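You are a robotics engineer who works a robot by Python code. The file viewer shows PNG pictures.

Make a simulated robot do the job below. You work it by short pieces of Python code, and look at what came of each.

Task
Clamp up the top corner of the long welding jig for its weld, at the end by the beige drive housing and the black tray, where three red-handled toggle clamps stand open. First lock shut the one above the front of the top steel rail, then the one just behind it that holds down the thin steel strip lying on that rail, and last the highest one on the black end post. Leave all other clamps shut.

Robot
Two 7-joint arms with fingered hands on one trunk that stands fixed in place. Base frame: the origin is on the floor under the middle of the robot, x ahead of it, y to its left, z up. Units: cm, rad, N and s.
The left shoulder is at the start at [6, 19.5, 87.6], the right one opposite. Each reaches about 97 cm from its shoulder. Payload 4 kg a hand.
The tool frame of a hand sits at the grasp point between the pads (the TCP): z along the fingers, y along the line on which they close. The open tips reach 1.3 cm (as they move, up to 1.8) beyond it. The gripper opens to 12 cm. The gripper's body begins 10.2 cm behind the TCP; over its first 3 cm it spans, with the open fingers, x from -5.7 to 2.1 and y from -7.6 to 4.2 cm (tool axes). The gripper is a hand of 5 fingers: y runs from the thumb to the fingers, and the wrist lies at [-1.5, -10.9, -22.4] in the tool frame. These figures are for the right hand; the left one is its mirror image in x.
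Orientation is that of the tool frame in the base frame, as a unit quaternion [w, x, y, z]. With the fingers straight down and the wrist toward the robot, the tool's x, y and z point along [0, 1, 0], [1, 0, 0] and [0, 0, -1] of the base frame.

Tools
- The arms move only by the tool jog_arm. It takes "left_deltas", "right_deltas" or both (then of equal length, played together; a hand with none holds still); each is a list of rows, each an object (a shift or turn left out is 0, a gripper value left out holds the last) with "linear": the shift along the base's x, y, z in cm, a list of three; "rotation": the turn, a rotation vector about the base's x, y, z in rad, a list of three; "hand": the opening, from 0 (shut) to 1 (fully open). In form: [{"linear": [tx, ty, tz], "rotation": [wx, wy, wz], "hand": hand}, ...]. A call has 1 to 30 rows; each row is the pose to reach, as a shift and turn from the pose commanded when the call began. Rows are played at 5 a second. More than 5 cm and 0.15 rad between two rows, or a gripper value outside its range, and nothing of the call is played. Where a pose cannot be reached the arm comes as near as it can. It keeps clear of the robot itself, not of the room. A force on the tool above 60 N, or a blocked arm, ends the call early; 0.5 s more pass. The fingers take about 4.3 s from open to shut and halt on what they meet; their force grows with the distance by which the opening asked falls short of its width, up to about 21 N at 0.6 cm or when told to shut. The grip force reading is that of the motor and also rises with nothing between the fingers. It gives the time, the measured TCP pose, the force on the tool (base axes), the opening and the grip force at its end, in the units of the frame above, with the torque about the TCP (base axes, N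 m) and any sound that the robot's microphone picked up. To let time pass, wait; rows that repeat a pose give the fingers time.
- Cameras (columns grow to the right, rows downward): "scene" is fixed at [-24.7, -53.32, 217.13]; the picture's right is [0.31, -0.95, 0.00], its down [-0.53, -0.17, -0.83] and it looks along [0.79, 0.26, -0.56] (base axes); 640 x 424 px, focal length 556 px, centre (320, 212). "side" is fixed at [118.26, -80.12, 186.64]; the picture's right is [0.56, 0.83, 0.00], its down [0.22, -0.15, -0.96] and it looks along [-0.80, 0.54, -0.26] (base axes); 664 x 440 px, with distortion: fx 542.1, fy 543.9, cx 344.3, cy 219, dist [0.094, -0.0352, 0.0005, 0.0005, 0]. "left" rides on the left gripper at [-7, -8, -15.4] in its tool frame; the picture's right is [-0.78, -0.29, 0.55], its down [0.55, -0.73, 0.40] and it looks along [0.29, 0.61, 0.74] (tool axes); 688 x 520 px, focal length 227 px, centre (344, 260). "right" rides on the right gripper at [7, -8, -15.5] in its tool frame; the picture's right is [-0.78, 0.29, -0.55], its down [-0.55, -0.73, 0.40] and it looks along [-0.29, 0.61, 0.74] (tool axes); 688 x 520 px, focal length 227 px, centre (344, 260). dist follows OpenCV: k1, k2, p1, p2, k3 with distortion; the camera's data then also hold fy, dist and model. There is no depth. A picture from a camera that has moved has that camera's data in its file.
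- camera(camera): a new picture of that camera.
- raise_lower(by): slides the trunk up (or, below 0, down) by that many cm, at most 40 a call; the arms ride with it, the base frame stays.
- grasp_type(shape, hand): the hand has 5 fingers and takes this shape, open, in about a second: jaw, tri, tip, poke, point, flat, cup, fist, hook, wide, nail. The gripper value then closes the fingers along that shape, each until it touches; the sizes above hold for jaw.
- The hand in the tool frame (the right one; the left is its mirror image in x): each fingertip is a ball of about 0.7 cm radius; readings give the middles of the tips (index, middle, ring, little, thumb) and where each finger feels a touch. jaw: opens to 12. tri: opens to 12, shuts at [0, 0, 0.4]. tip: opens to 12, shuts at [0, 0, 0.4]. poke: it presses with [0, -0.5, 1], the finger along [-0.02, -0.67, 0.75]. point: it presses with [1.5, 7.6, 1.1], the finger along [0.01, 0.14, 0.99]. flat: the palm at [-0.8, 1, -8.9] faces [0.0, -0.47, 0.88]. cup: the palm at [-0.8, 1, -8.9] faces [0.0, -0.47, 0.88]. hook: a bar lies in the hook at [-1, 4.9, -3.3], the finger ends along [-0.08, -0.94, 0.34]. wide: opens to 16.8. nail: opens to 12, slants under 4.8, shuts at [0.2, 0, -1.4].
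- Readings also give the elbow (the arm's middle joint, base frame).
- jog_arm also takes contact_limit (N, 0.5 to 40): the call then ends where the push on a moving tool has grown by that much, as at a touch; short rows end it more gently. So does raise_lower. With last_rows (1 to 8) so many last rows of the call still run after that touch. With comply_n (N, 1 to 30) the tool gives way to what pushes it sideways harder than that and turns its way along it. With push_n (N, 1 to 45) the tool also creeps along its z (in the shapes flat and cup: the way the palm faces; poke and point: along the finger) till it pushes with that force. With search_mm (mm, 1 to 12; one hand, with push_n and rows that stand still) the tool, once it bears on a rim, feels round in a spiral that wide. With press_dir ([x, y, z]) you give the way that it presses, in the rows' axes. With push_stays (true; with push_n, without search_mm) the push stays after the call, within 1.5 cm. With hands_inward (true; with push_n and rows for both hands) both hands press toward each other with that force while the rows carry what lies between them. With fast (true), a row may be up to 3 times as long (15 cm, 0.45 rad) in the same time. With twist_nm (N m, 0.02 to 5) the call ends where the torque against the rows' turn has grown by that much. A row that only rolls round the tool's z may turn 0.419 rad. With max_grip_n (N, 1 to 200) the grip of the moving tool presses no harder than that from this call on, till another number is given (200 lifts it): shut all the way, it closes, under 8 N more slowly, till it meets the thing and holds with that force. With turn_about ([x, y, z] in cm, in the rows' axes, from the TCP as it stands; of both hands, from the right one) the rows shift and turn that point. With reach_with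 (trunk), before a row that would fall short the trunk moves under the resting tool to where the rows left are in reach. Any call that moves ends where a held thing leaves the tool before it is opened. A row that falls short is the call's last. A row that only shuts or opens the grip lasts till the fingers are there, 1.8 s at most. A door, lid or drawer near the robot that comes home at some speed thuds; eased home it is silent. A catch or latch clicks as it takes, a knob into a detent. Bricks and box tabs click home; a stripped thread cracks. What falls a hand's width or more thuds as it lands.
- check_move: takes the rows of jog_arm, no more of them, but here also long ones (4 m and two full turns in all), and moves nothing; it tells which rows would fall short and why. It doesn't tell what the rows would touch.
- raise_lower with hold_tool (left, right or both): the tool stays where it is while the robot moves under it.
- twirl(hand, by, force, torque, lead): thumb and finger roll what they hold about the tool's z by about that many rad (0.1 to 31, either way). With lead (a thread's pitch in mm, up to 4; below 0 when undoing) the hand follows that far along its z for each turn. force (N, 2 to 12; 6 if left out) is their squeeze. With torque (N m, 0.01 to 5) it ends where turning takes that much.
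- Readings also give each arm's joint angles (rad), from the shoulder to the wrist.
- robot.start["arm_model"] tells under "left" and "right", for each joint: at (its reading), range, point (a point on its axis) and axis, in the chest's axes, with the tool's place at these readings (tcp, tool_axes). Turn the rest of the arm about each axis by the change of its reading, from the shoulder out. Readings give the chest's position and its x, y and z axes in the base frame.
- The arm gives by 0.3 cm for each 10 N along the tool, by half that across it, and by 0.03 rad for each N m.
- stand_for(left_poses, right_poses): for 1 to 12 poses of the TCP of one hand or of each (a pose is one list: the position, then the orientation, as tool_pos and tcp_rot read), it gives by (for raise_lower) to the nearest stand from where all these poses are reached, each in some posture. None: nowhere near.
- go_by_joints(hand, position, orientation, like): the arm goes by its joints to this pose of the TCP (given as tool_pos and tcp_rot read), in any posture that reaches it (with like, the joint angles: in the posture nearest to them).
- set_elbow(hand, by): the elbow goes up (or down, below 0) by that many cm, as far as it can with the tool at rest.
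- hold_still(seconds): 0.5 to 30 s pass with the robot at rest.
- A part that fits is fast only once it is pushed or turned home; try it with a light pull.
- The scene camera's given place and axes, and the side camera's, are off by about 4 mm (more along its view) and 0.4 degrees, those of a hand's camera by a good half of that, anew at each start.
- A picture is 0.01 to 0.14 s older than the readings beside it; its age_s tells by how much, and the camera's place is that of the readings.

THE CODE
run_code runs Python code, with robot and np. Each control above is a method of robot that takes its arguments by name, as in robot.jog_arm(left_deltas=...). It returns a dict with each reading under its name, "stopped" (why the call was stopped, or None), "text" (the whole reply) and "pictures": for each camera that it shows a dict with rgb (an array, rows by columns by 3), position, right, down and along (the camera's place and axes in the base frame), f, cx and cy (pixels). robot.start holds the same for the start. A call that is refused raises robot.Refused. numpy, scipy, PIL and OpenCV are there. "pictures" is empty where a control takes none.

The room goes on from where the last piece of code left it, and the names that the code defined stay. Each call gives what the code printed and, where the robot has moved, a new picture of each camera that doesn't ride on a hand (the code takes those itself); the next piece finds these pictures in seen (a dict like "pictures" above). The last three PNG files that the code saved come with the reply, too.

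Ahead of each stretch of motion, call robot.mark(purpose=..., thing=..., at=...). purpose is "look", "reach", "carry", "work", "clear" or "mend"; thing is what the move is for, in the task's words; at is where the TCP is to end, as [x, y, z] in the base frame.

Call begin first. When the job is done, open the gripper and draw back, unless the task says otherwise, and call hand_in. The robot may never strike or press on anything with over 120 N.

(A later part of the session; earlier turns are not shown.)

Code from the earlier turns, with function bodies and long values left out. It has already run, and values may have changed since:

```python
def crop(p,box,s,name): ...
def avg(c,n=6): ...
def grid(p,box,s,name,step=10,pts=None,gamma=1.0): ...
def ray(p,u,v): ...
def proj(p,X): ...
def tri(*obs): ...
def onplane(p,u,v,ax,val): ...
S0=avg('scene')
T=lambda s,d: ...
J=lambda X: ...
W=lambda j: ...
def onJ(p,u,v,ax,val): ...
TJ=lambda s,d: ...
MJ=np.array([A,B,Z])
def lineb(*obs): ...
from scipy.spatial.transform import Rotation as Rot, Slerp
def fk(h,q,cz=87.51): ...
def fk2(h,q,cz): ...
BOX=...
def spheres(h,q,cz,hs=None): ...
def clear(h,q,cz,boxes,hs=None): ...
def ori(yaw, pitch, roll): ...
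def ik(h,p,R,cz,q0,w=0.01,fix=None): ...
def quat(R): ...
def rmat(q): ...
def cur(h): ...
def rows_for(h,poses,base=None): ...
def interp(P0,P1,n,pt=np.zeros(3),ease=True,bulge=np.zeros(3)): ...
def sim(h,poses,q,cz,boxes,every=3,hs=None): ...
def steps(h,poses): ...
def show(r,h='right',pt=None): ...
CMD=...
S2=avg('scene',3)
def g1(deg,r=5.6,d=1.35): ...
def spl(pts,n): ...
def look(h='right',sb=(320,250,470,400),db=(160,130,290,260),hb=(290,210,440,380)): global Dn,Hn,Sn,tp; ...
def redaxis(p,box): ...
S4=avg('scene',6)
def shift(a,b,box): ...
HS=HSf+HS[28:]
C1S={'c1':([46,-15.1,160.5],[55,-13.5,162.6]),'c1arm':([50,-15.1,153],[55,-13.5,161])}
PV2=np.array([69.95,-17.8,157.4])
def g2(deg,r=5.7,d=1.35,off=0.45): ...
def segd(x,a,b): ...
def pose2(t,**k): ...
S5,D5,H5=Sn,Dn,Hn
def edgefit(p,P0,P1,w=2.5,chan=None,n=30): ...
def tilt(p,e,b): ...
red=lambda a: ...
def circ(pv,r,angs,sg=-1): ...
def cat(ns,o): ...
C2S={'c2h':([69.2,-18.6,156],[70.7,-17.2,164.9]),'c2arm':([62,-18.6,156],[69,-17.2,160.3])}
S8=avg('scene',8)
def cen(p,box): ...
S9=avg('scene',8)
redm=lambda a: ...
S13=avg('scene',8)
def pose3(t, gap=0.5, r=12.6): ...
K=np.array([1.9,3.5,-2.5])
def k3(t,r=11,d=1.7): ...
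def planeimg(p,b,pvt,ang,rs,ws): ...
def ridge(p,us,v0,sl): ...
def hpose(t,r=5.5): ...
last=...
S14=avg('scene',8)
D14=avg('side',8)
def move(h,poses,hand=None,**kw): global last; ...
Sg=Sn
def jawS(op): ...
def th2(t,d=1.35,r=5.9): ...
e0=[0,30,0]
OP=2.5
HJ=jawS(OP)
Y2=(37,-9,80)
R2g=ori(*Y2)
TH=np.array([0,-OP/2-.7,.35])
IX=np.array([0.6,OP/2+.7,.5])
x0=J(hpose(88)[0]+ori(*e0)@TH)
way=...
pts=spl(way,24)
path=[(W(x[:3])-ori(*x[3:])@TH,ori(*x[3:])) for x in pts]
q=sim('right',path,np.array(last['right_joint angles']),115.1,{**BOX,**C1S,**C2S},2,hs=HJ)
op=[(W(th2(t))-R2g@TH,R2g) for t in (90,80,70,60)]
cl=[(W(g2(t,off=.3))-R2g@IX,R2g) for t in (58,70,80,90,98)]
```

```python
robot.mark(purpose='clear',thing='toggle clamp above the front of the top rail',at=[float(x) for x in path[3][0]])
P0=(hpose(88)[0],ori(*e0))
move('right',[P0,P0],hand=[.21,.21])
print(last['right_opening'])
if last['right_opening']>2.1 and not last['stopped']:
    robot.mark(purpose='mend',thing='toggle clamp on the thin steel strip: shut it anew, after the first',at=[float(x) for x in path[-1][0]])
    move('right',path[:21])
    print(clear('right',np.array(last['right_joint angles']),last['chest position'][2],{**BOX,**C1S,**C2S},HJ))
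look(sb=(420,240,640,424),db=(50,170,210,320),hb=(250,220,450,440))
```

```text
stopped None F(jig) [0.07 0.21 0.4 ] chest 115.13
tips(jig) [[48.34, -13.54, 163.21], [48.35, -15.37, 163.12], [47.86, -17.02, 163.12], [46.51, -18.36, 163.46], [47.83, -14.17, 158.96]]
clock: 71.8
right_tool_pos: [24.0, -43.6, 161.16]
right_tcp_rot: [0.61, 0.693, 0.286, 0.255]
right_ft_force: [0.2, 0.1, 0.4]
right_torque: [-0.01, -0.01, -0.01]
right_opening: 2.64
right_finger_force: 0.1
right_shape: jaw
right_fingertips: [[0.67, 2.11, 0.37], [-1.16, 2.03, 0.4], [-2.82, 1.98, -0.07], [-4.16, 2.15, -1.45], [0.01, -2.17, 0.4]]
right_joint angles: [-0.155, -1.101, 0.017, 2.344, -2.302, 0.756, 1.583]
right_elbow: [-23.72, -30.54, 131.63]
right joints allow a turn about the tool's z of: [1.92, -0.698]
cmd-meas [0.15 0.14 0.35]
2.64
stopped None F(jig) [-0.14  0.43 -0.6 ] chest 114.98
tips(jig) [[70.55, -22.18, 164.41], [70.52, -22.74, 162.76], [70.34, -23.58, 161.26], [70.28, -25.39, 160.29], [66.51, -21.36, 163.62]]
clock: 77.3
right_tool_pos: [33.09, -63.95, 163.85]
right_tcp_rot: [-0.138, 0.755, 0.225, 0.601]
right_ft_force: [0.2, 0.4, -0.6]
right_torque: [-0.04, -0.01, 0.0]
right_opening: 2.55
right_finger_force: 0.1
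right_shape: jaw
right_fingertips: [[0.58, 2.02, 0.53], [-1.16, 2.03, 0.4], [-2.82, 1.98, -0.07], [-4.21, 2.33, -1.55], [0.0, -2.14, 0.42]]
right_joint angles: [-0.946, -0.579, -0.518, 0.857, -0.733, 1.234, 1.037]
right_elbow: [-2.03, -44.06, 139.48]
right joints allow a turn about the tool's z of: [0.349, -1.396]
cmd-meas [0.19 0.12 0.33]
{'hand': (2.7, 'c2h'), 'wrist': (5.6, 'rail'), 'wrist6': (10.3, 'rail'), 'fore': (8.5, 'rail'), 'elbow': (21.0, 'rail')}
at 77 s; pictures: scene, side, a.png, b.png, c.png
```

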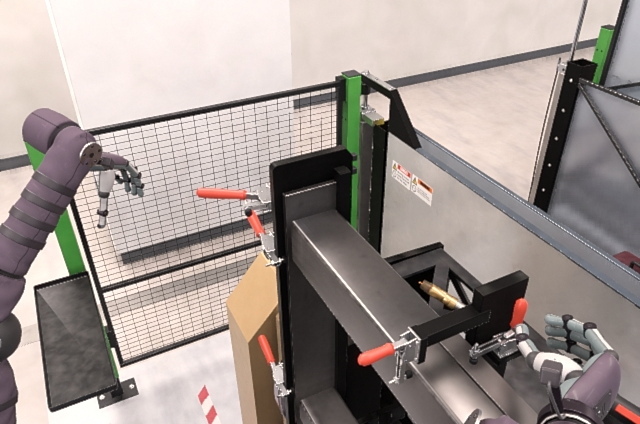

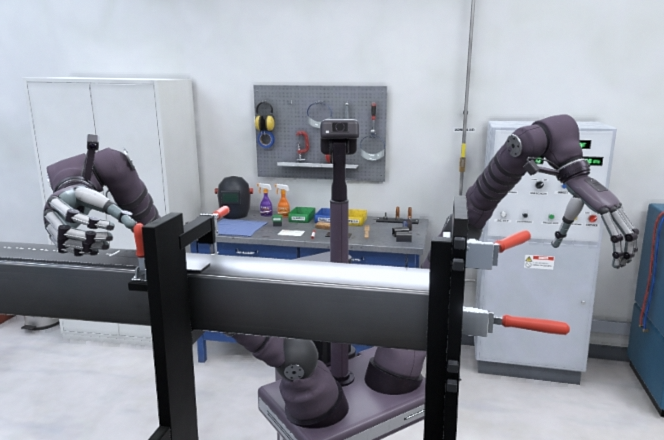

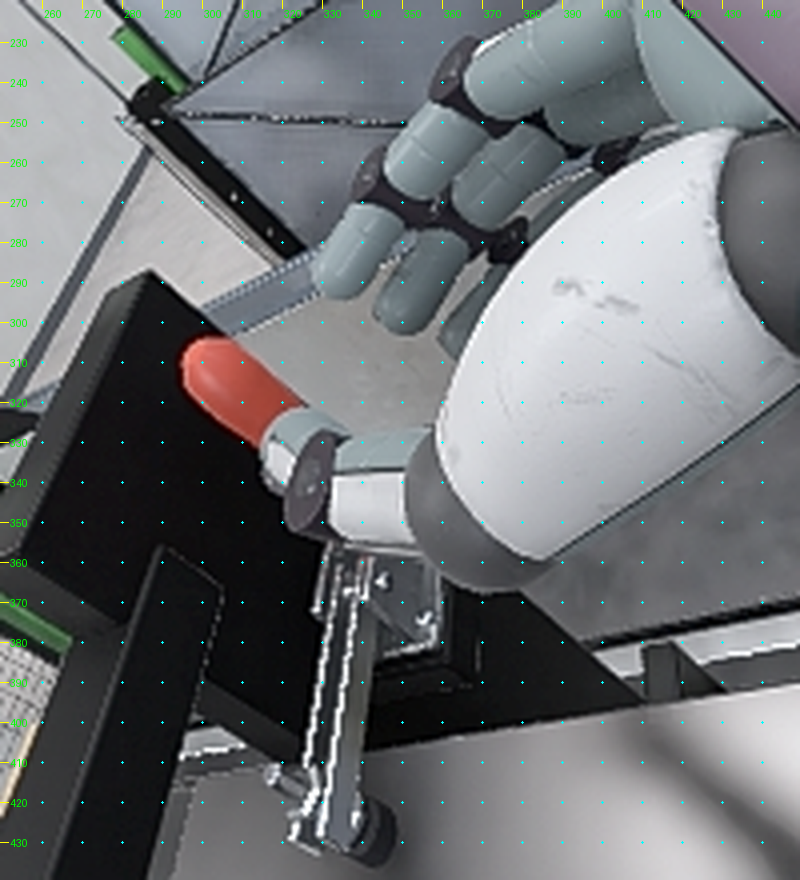

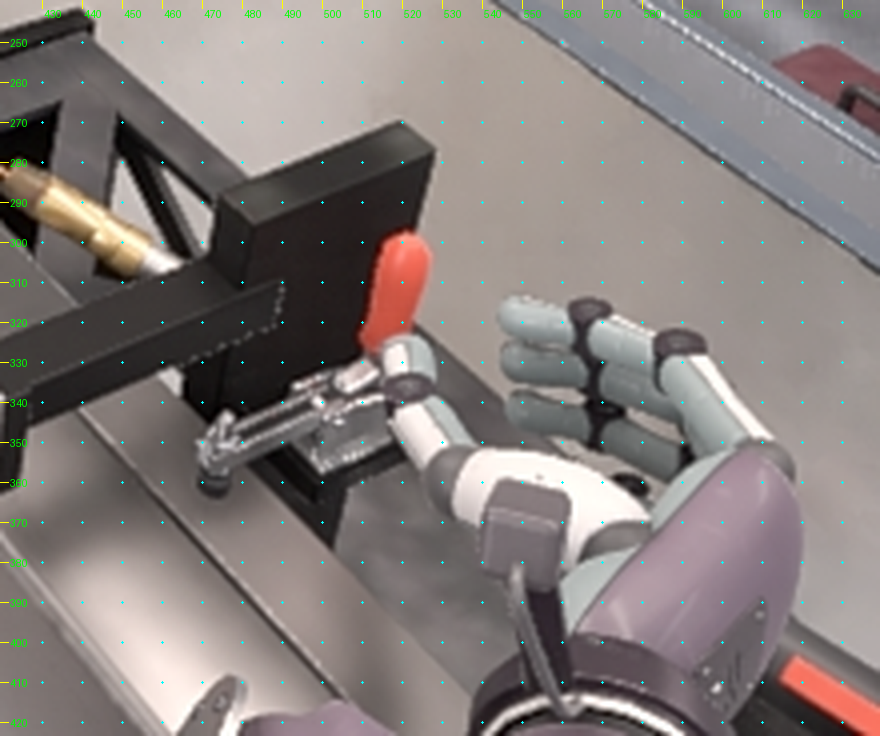

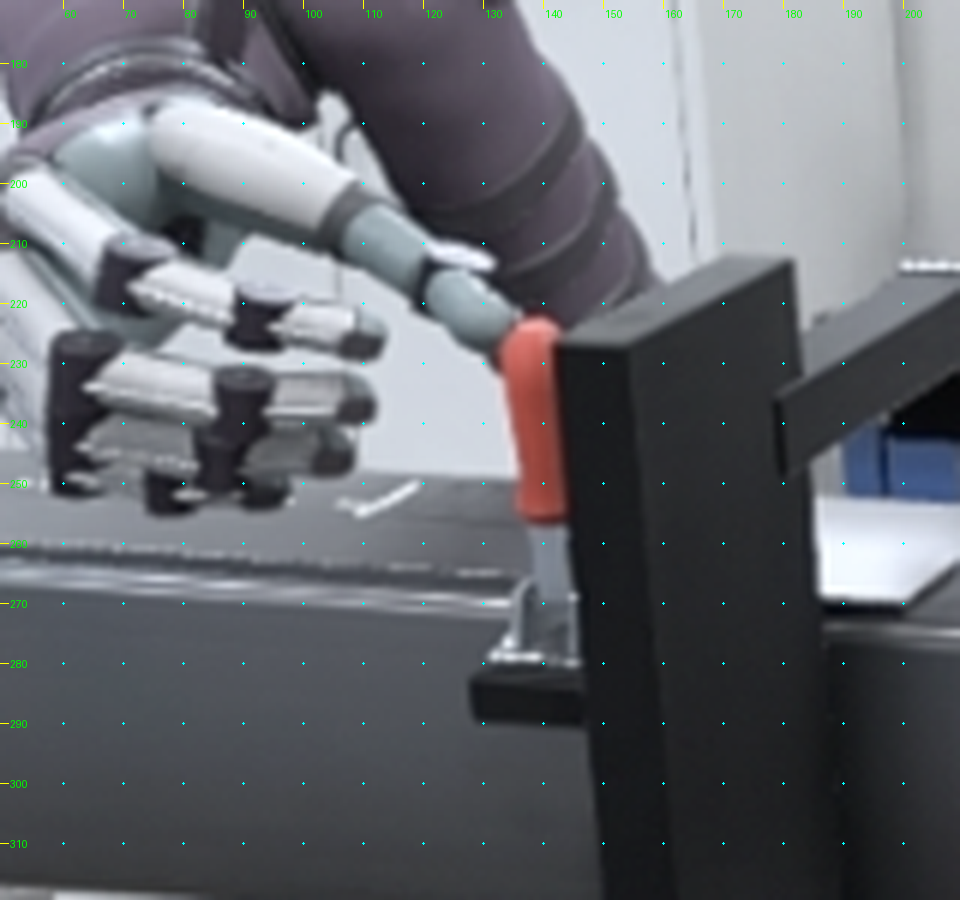

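```python
CMD['right']=cur('right');PV2[0]=69.7
TH=np.array(last['right_fingertips'][4]);IX=np.array(last['right_fingertips'][0])
xs=[[67.3,-20.3,163.5],[67.65,-18.9,163.3],th2(90,1.9,5.7)]+[th2(t,1.3,5.7) for t in (90,84,78,72,66,60)]
move('right',[(W(x)-R2g@TH,R2g) for x in xs],contact_limit=20)
look(sb=(420,240,640,424),db=(50,170,210,320),hb=(250,220,450,440))
```

```text
stopped None F(jig) [-1.48  0.65  0.9 ] chest 114.97
tips(jig) [[75.56, -18.41, 163.74], [75.51, -18.94, 162.08], [75.31, -19.76, 160.57], [75.24, -21.56, 159.57], [72.67, -18.24, 163.24]]
clock: 81.0
right_tool_pos: [39.3, -64.77, 163.2]
right_tcp_rot: [-0.145, 0.752, 0.22, 0.604]
right_ft_force: [-0.6, 1.5, 0.9]
right_torque: [0.01, 0.0, 0.0]
right_opening: 2.21
right_finger_force: 0.1
right_shape: jaw
right_fingertips: [[0.58, 2.02, 0.53], [-1.16, 2.03, 0.4], [-2.82, 1.98, -0.07], [-4.21, 2.33, -1.55], [0.09, -0.83, 0.05]]
right_touch: [-, -, -, -, [-0.29, -0.39, 0.31]]
right_joint angles: [-1.148, -0.527, -0.702, 0.794, -0.761, 1.175, 1.047]
right_elbow: [1.94, -44.33, 140.12]
right joints allow a turn about the tool's z of: [0.175, -1.222]
cmd-meas [-0.08 -0.02 -0.03]
at 81 s; pictures: scene, side, a.png, b.png, c.png
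```

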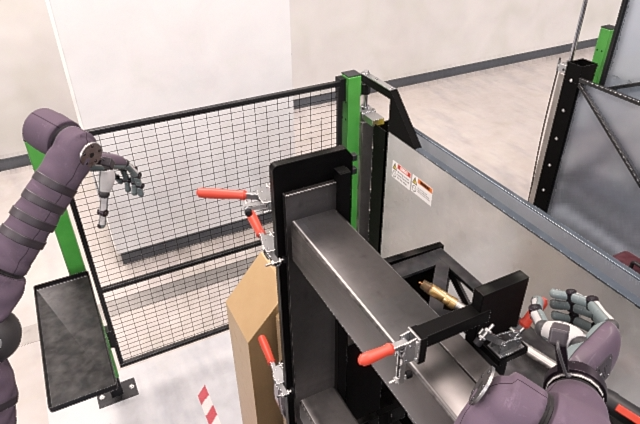

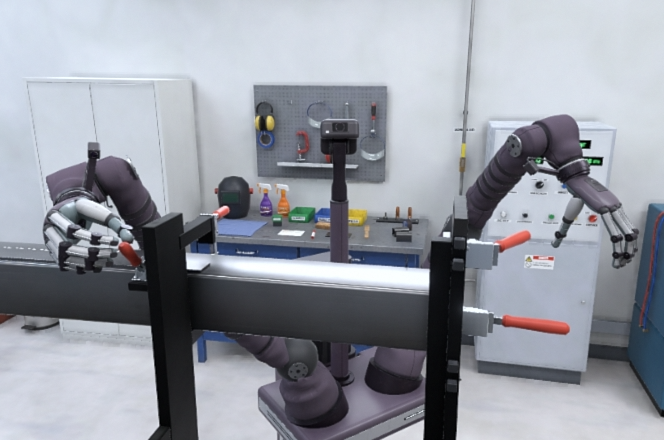

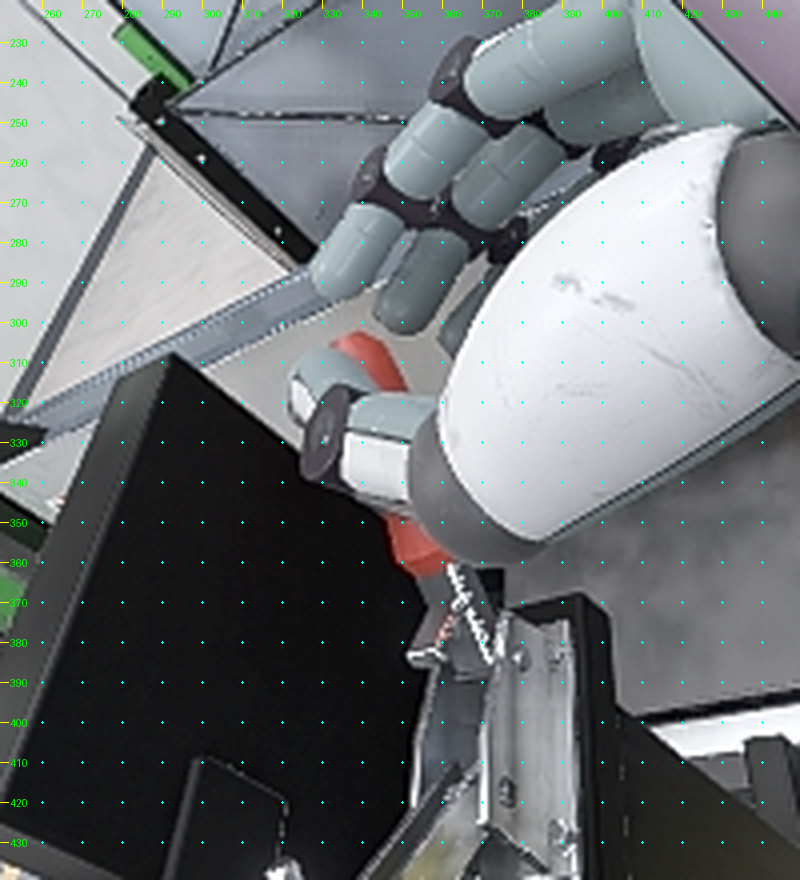

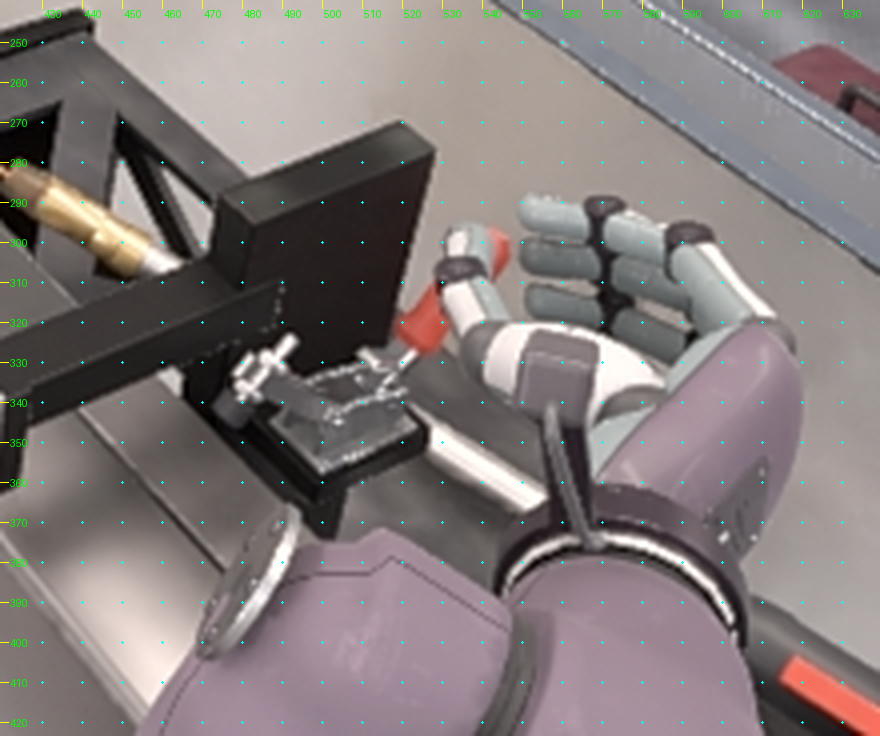

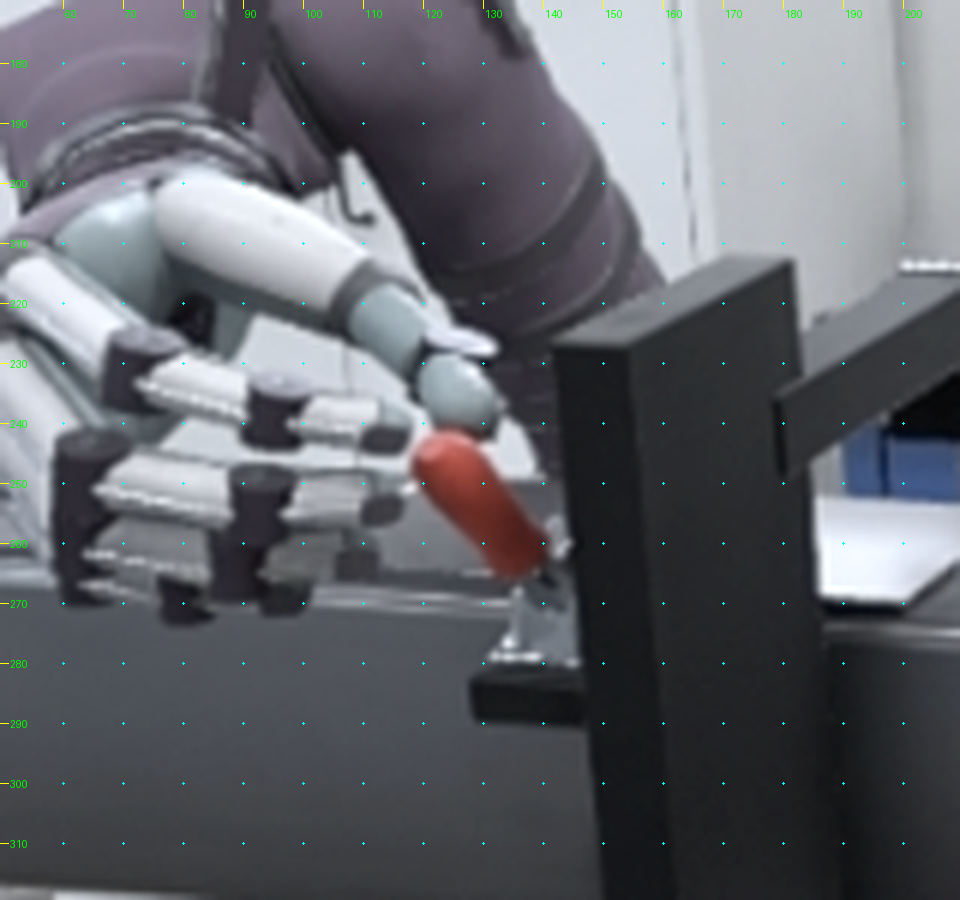

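```python
S15=avg('scene',12)
for nm,box in [('plate',(408,324,428,366)),('steel',(392,339,404,349)),('arm upper',(393,356,403,366)),('arm lower',(393,366,402,375)),('spindle',(385,377,394,386)),('pad',(405,368,414,380))]:
    print(nm,shift(S5,S15,box),shift(S4,S9,box),shift(S8,Sg,box))
for i,im in enumerate([S5,S15]): grid(im,(380,335,425,390),15,f'b{i}.png',gamma=.7,step=5)
cat(['b0.png','b1.png'],'b.png')
for i,im in enumerate([S0,S2]): grid(im,(360,335,410,385),13,f'a{i}.png',gamma=.7,step=5)
cat(['a0.png','a1.png'],'a.png')
for im in (S5,S4,S9,S13,S15):
    g=im['rgb'].astype(float).mean(2);print(g[368:374,392:406].mean(0).round(0))
```

```text
plate (0.997, array([-0.03,  0.01])) (0.999, array([-0.02,  0.02])) (0.997, array([-0.01, -0.02]))
steel (0.93, array([-0.07,  0.31])) (0.944, array([0.07, 0.3 ])) (0.909, array([0.03, 0.44]))
arm upper (0.923, array([-0.02,  0.02])) (0.988, array([-0.03,  0.18])) (0.957, array([-0.06,  0.34]))
arm lower (0.967, array([-0.02,  0.78])) (0.956, array([-0.05,  0.65])) (0.929, array([-0.07,  0.97]))
spindle (0.996, array([ 0.01, -0.06])) (0.474, array([-0.94,  0.07])) (0.669, array([-0.65, -0.4 ]))
pad (0.959, array([-0.02,  0.12])) (0.975, array([-0.12,  0.13])) (0.867, array([-0.41,  0.39]))
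[108. 107. 102. 119. 171.  74.  71. 165. 118.  86.  86.  88.  85.  65.]
[107. 106. 102. 118. 166.  71.  67. 163. 127.  89.  87.  89.  87.  66.]
[107. 106. 101. 114. 169.  72.  64. 153. 115.  88.  88.  90.  87.  63.]
[107. 105. 100. 118. 183.  78.  65. 156. 118.  89.  89.  90.  90.  63.]
[108. 107. 102. 120. 188.  82.  68. 157. 116.  87.  87.  88.  86.  62.]
at 81 s; pictures: b.png, a.png
```

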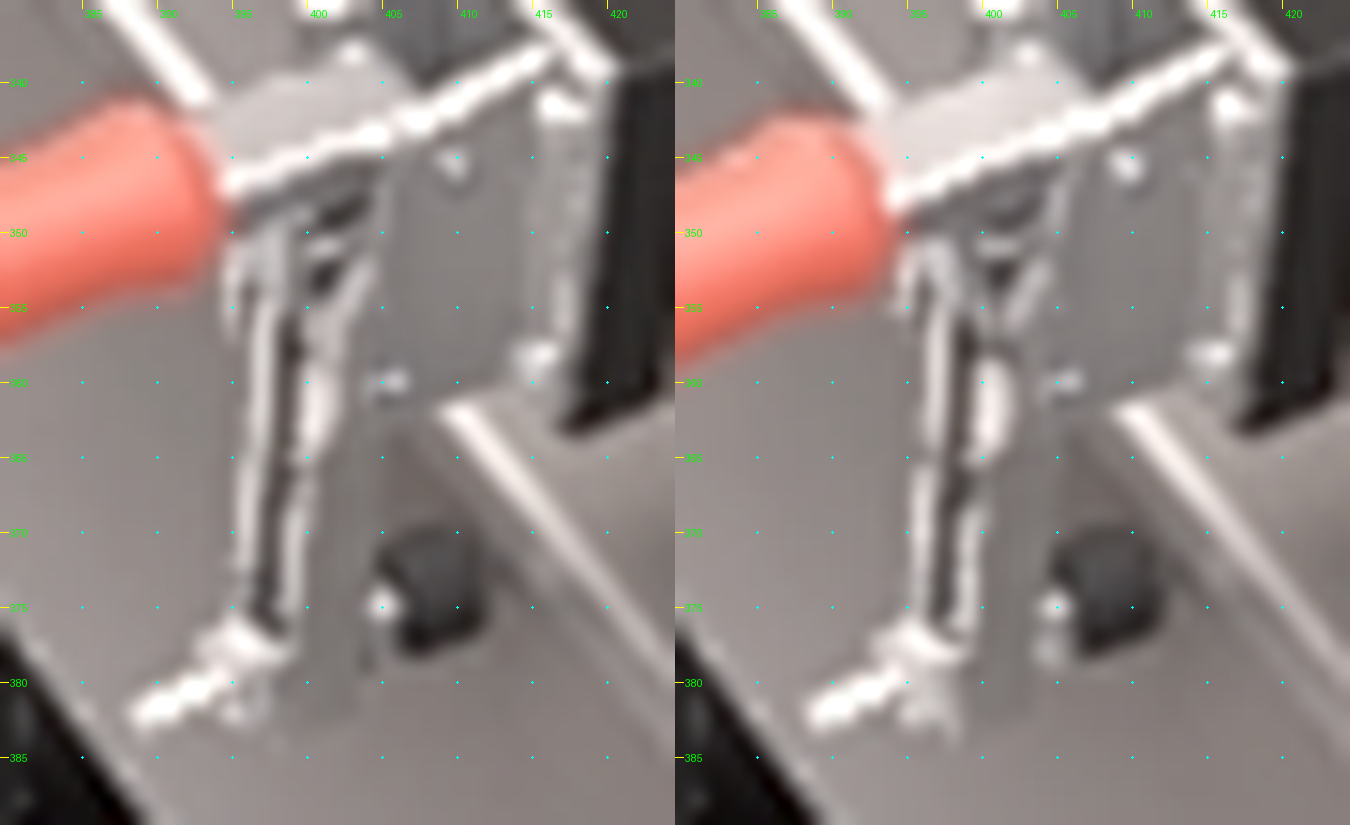

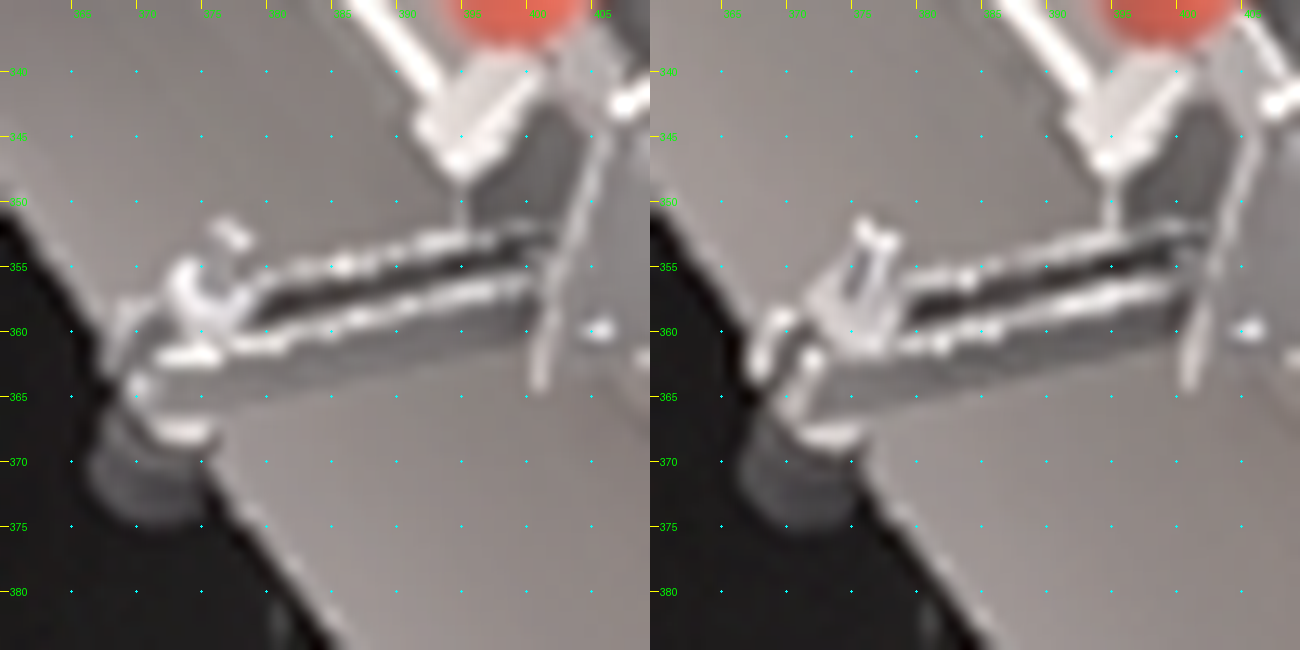

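```python
D15=avg('side',12)
grid(D14,(120,215,155,295),13,'a1.png',gamma=.8,step=5);grid(S14,(480,290,535,365),13,'a2.png',gamma=.8,step=5);cat(['a1.png','a2.png'],'a.png')
grid(D15,(193,195,238,230),16,'b1.png',gamma=.9,step=5);grid(S15,(352,320,428,372),11,'b2.png',gamma=.9,step=5);cat(['b1.png','b2.png'],'b.png')
print('c1 plate',TJ((408,326.5),(216,213.8)),TJ((420,339),(200,213.7)))
print('c1 bulge',TJ((364,359.3),(224.0,209.7)),'flare',TJ((389,348.5),(216.3,214.3)))
print('c2 plate',TJ((523.8,346),(131.3,279)))
print('c2 bulge',TJ((520.8,303.5),(138.2,228)),'flare',TJ((516,324.5),(141.1,254.5)))
```

```text
c1 plate (array([ 54.71, -13.34, 162.6 ]), 0.11) (array([ 54.87, -16.06, 162.59]), 0.04)
c1 bulge (array([ 47.16, -14.91, 161.48]), 0.12) flare (array([ 50.96, -14.83, 161.54]), 0.06)
c2 plate (array([ 71.16, -19.62, 156.56]), 0.03)
c2 bulge (array([ 69.96, -18.31, 164.19]), 0.15) flare (array([ 70.09, -18.28, 160.13]), 0.08)
at 81 s; pictures: a.png, b.png
```

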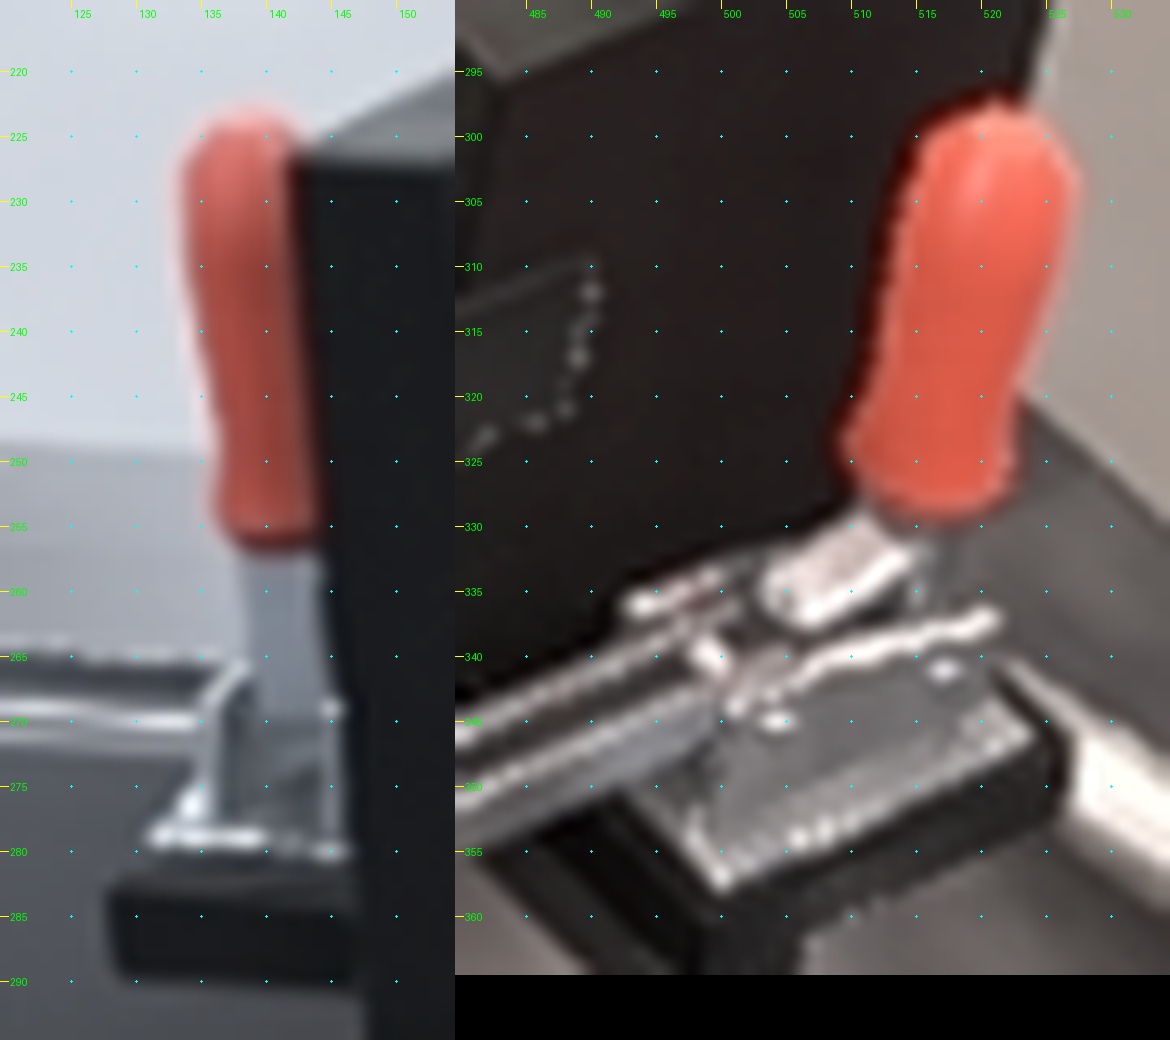

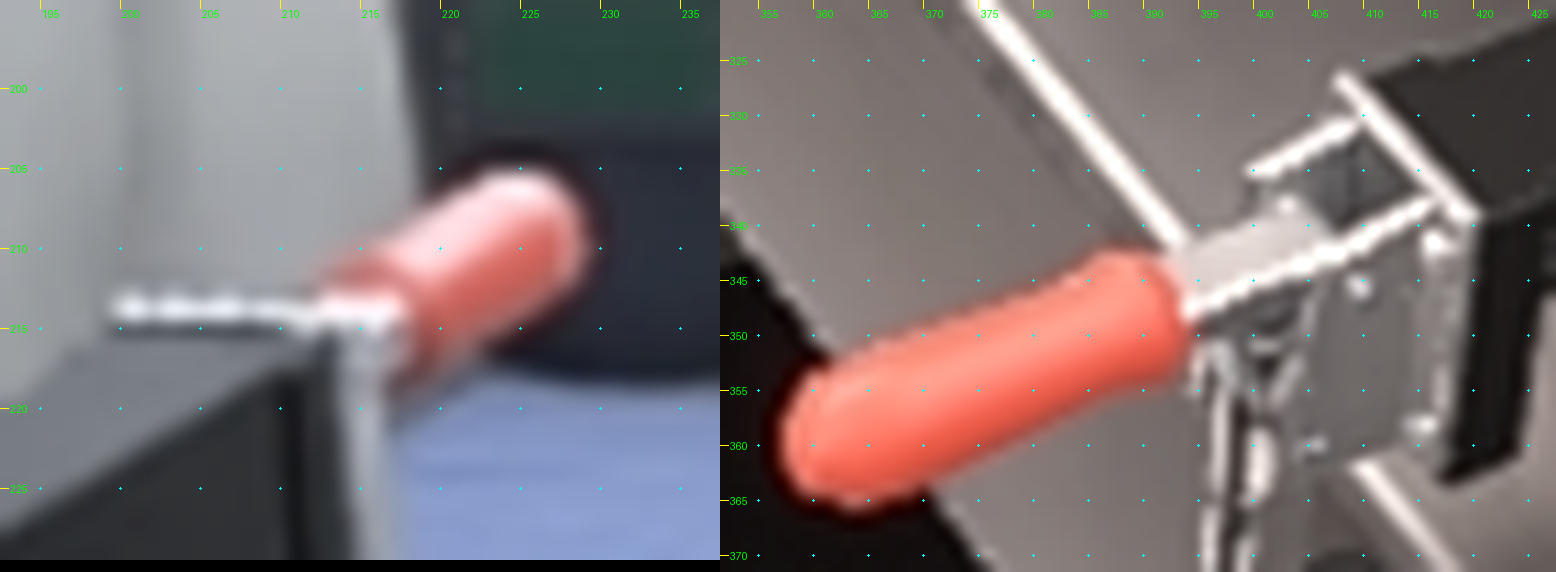

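```python
MID=np.array(last['right_fingertips'][1])
x=onJ(Dn,122.5,245.5,1,-18.3);t0=np.degrees(np.arctan2(x[2]-157.5,x[0]-70.1));print('handle',t0)
def m2(t):
    tt=np.radians(t);return PV2+6.7*np.array([np.cos(tt),0,np.sin(tt)])+[1.3,0.2,-0.8]
ps=[]
for t in [t0-1]+list(np.linspace(t0+4,90,8)):
    R=ori(37+5*np.clip((t-t0)/(90-t0),0,1),-9,80);x=m2(t)-([0,0.4,0] if t<t0 else np.zeros(3));ps.append((W(x)-R@MID,R))
ps+=[(ps[-1][0]+W([-d,0,0]),R) for d in (0.55,1.0)]
print([J(p+R@MID) for p,R in ps])
robot.mark(purpose='work',thing='toggle clamp that holds down the thin steel strip: pull its handle shut',at=[float(x) for x in ps[-1][0]])
move('right',ps,contact_limit=25)
look(sb=(420,240,640,424),db=(50,170,210,320),hb=(250,220,450,440))
```

```text
handle 51.32727856616157
[array([ 75.28, -18.1 , 161.76]), array([ 74.81, -17.7 , 162.11]), array([ 74.32, -17.7 , 162.42]), array([ 73.81, -17.7 , 162.68]), array([ 73.27, -17.7 , 162.9 ]), array([ 72.72, -17.7 , 163.08]), array([ 72.15, -17.7 , 163.2 ]), array([ 71.58, -17.7 , 163.27]), array([ 71. , -17.7, 163.3]), array([ 70.45, -17.7 , 163.3 ]), array([ 70. , -17.7, 163.3])]
stopped None F(jig) [10.96  0.42  2.4 ] chest 115.05
tips(jig) [[70.38, -17.28, 165.11], [70.93, -17.55, 163.48], [70.8, -18.61, 161.9], [70.35, -20.44, 160.95], [66.44, -16.95, 164.3]]
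clock: 84.5
right_tool_pos: [36.29, -60.47, 164.57]
right_tcp_rot: [-0.171, 0.742, 0.254, 0.597]
right_ft_force: [8.1, -7.4, 2.4]
right_torque: [-0.22, -0.16, 0.1]
right_opening: 2.57
right_finger_force: 0.0
right_shape: jaw
right_fingertips: [[0.58, 2.02, 0.53], [-1.08, 2.53, 0.74], [-2.86, 2.51, 0.07], [-4.21, 2.33, -1.55], [-0.1, -1.95, 0.33]]
right_touch: [-, [-1.24, 2.09, 0.42], [-2.76, 2.16, 0.27], -, -]
right_joint angles: [-1.009, -0.553, -0.534, 0.869, -0.691, 1.236, 1.059]
right_elbow: [-0.79, -43.67, 139.93]
right joints allow a turn about the tool's z of: [0.349, -1.571]
heard: click
cmd-meas [-0.37  0.11 -0.14]
at 84 s; pictures: scene, side, a.png, b.png, c.png
```

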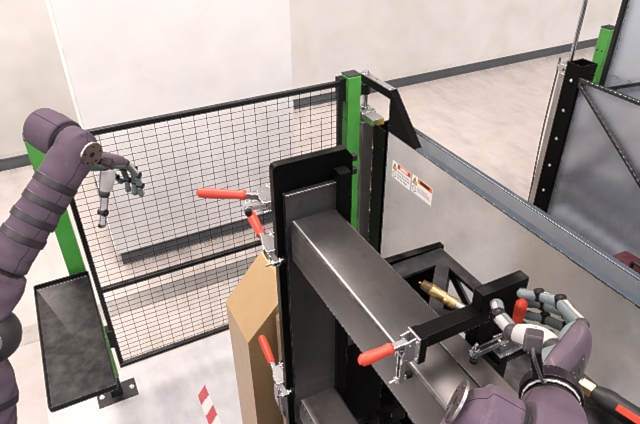

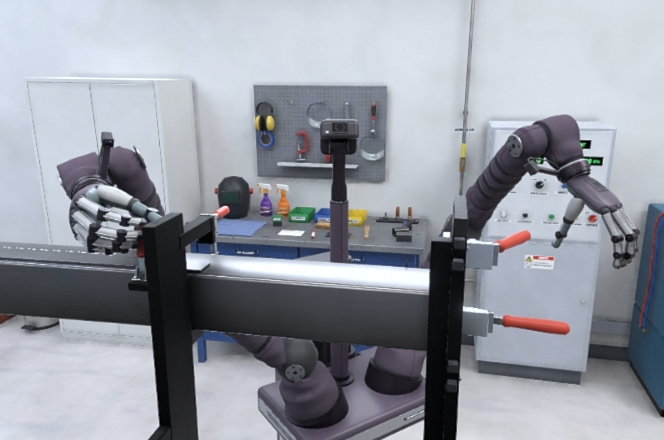

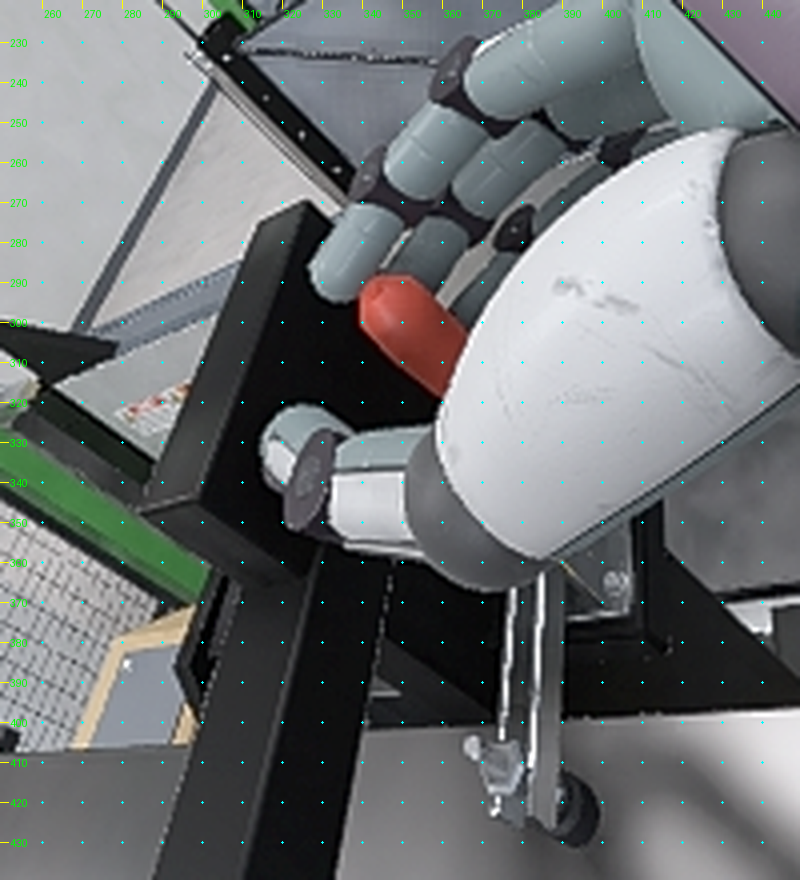

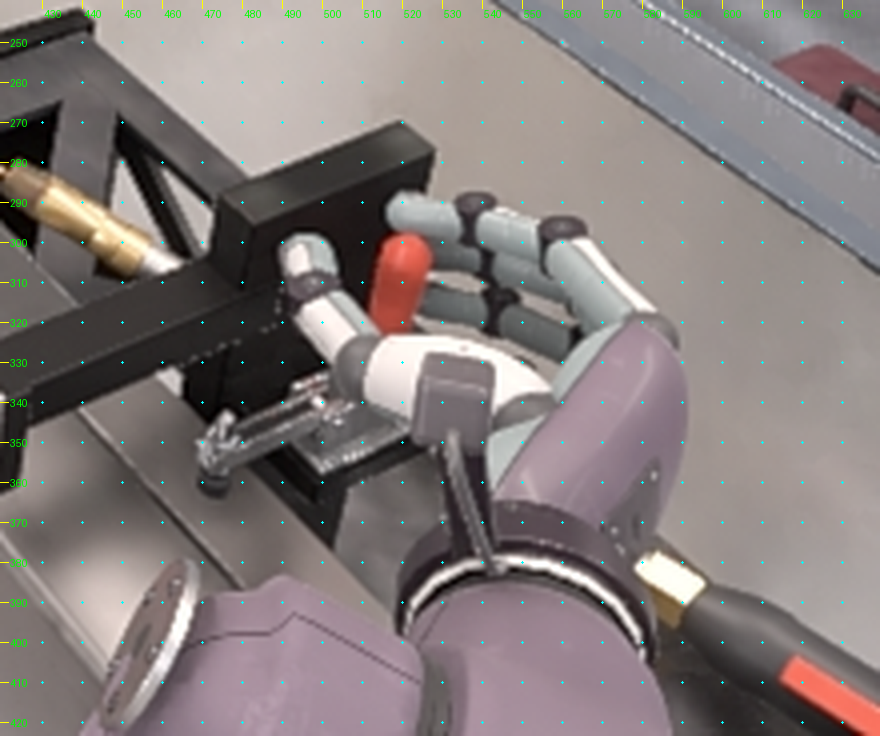

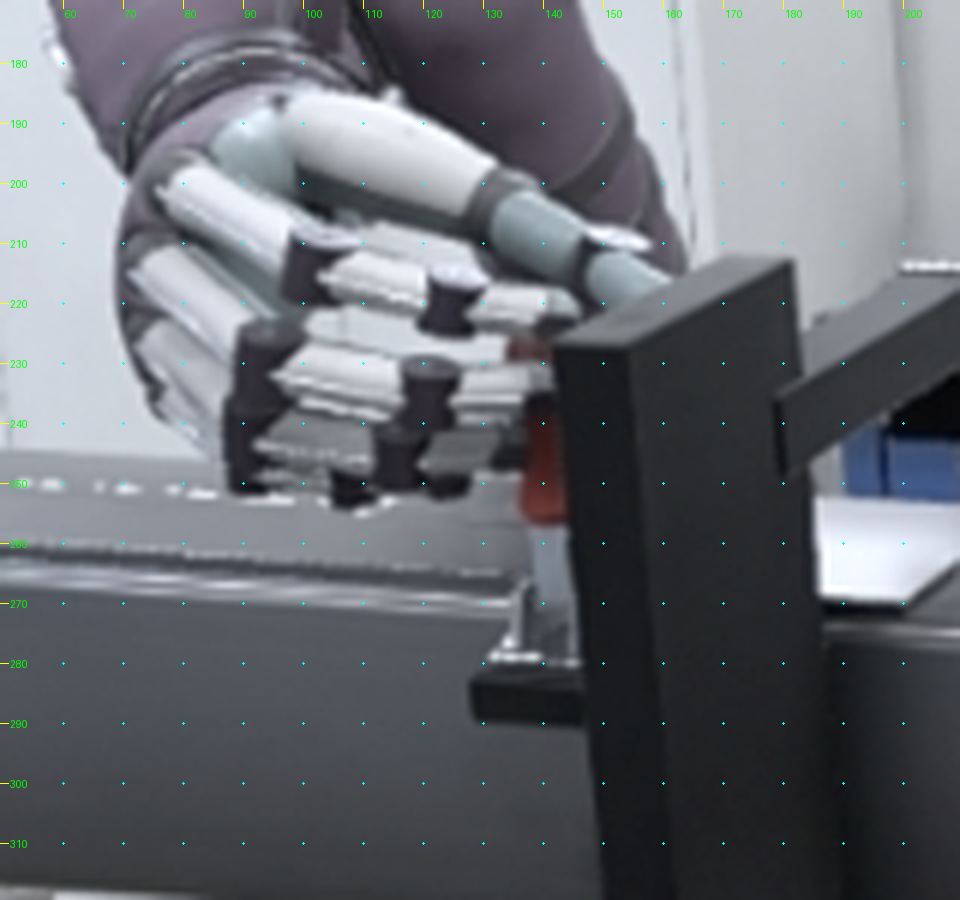

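```python
print('c2 vs before',shift(S14,Sn,(508,303,522,318)))
p,R=CMD['right'];x0=J(p+R@MID)
way=[[*x0,42,-9,80],[71.6,-19.3,164.2,41,-9,80],[68.5,-24,166.5,38,-7,77],[56,-27,167.5,32,0,68],[41,-27,166.5,25,8,55]]
pts=spl(way,18);pathR=[(W(x[:3])-ori(*x[3:])@MID,ori(*x[3:])) for x in pts]
print(steps('right',pathR),[round(float(min(segd(MJ@(p+R@c),PV2,PV2+[0,0,6.8])-rr-.68 for c,rr in HJ)),1) for p,R in pathR[:8]])
q=sim('right',pathR[:8],np.array(last['right_joint angles']),115.1,{**BOX,**C1S},2,hs=HJ)
q=sim('right',pathR[8:],q,115.1,{**BOX,**C1S},2,hs=jawS(8))
R3=ori(20,-14,-78)
pre3=(W(k3(55)-[4,1.5,0])-R3@K,R3);CMD['left']=cur('left')
pathL=interp(CMD['left'],pre3,18,pt=K,bulge=W([-1.5,-1,0]))
print(robot.check_move(left_deltas=rows_for('left',pathL),right_deltas=rows_for('right',pathR))['text'].split('\n')[0])
p,R=cur('left');tl=[p+R@np.array(t) for t in last['left_fingertips']]
grid(Sn,(80,150,160,240),11,'a.png',pts=tl,step=5);grid(Dn,(540,200,650,280),10,'b.png',pts=tl,step=5)
```

```text
c2 vs before (0.955, array([ 0.63, -2.6 ]))
(np.float64(2.521037802422105), 0.05142851889275594) [-0.3, 0.5, 1.1, 2.1, 3.2, 4.6, 6.2, 7.8]
0 [-1.07 -0.53 -0.58  0.8  -0.71  1.26  1.04] 0.0 [ 31.13 -30.86 140.28] {'hand': (1.3, 'post'), 'wrist': (6.4, 'rail'), 'fore': (7.4, 'rail')}
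2 [-1.22 -0.47 -0.65  0.6  -0.77  1.35  0.98] 0.01 [ 32.74 -28.39 141.31] {'hand': (2.8, 'post'), 'wrist': (7.2, 'rail'), 'fore': (7.1, 'rail')}
4 [-1.31 -0.42 -0.62  0.41 -0.88  1.45  0.91] 0.01 [ 32.99 -26.29 142.55] {'hand': (5.4, 'post')}
6 [-1.03 -0.48 -0.47  0.57 -0.78  1.39  0.93] 0.01 [ 30.02 -29.56 141.84] {'hand': (7.8, 'rail')}
7 [-0.89 -0.54 -0.37  0.71 -0.76  1.34  0.96] 0.01 [ 27.85 -31.94 140.85] {'hand': (7.9, 'rail')}
0 [-0.78 -0.61 -0.28  0.85 -0.75  1.29  0.99] 0.0 [ 25.6  -33.96 139.77] {}
2 [-0.62 -0.74 -0.15  1.08 -0.76  1.2   1.03] 0.0 [ 21.07 -37.03 137.46] {}
4 [-0.51 -0.87 -0.04  1.27 -0.77  1.14  1.07] 0.0 [ 16.79 -38.92 135.14] {}
6 [-0.42 -0.97  0.05  1.42 -0.79  1.1   1.08] 0.0 [ 12.91 -39.96 132.88] {}
8 [-0.35 -1.07  0.13  1.54 -0.81  1.08  1.09] 0.0 [  9.4  -40.39 130.68] {}
9 [-0.32 -1.12  0.18  1.59 -0.81  1.07  1.09] 0.0 [  7.8  -40.43 129.61] {}
every row is in reach
at 84 s; pictures: scene, side, a.png, b.png
```

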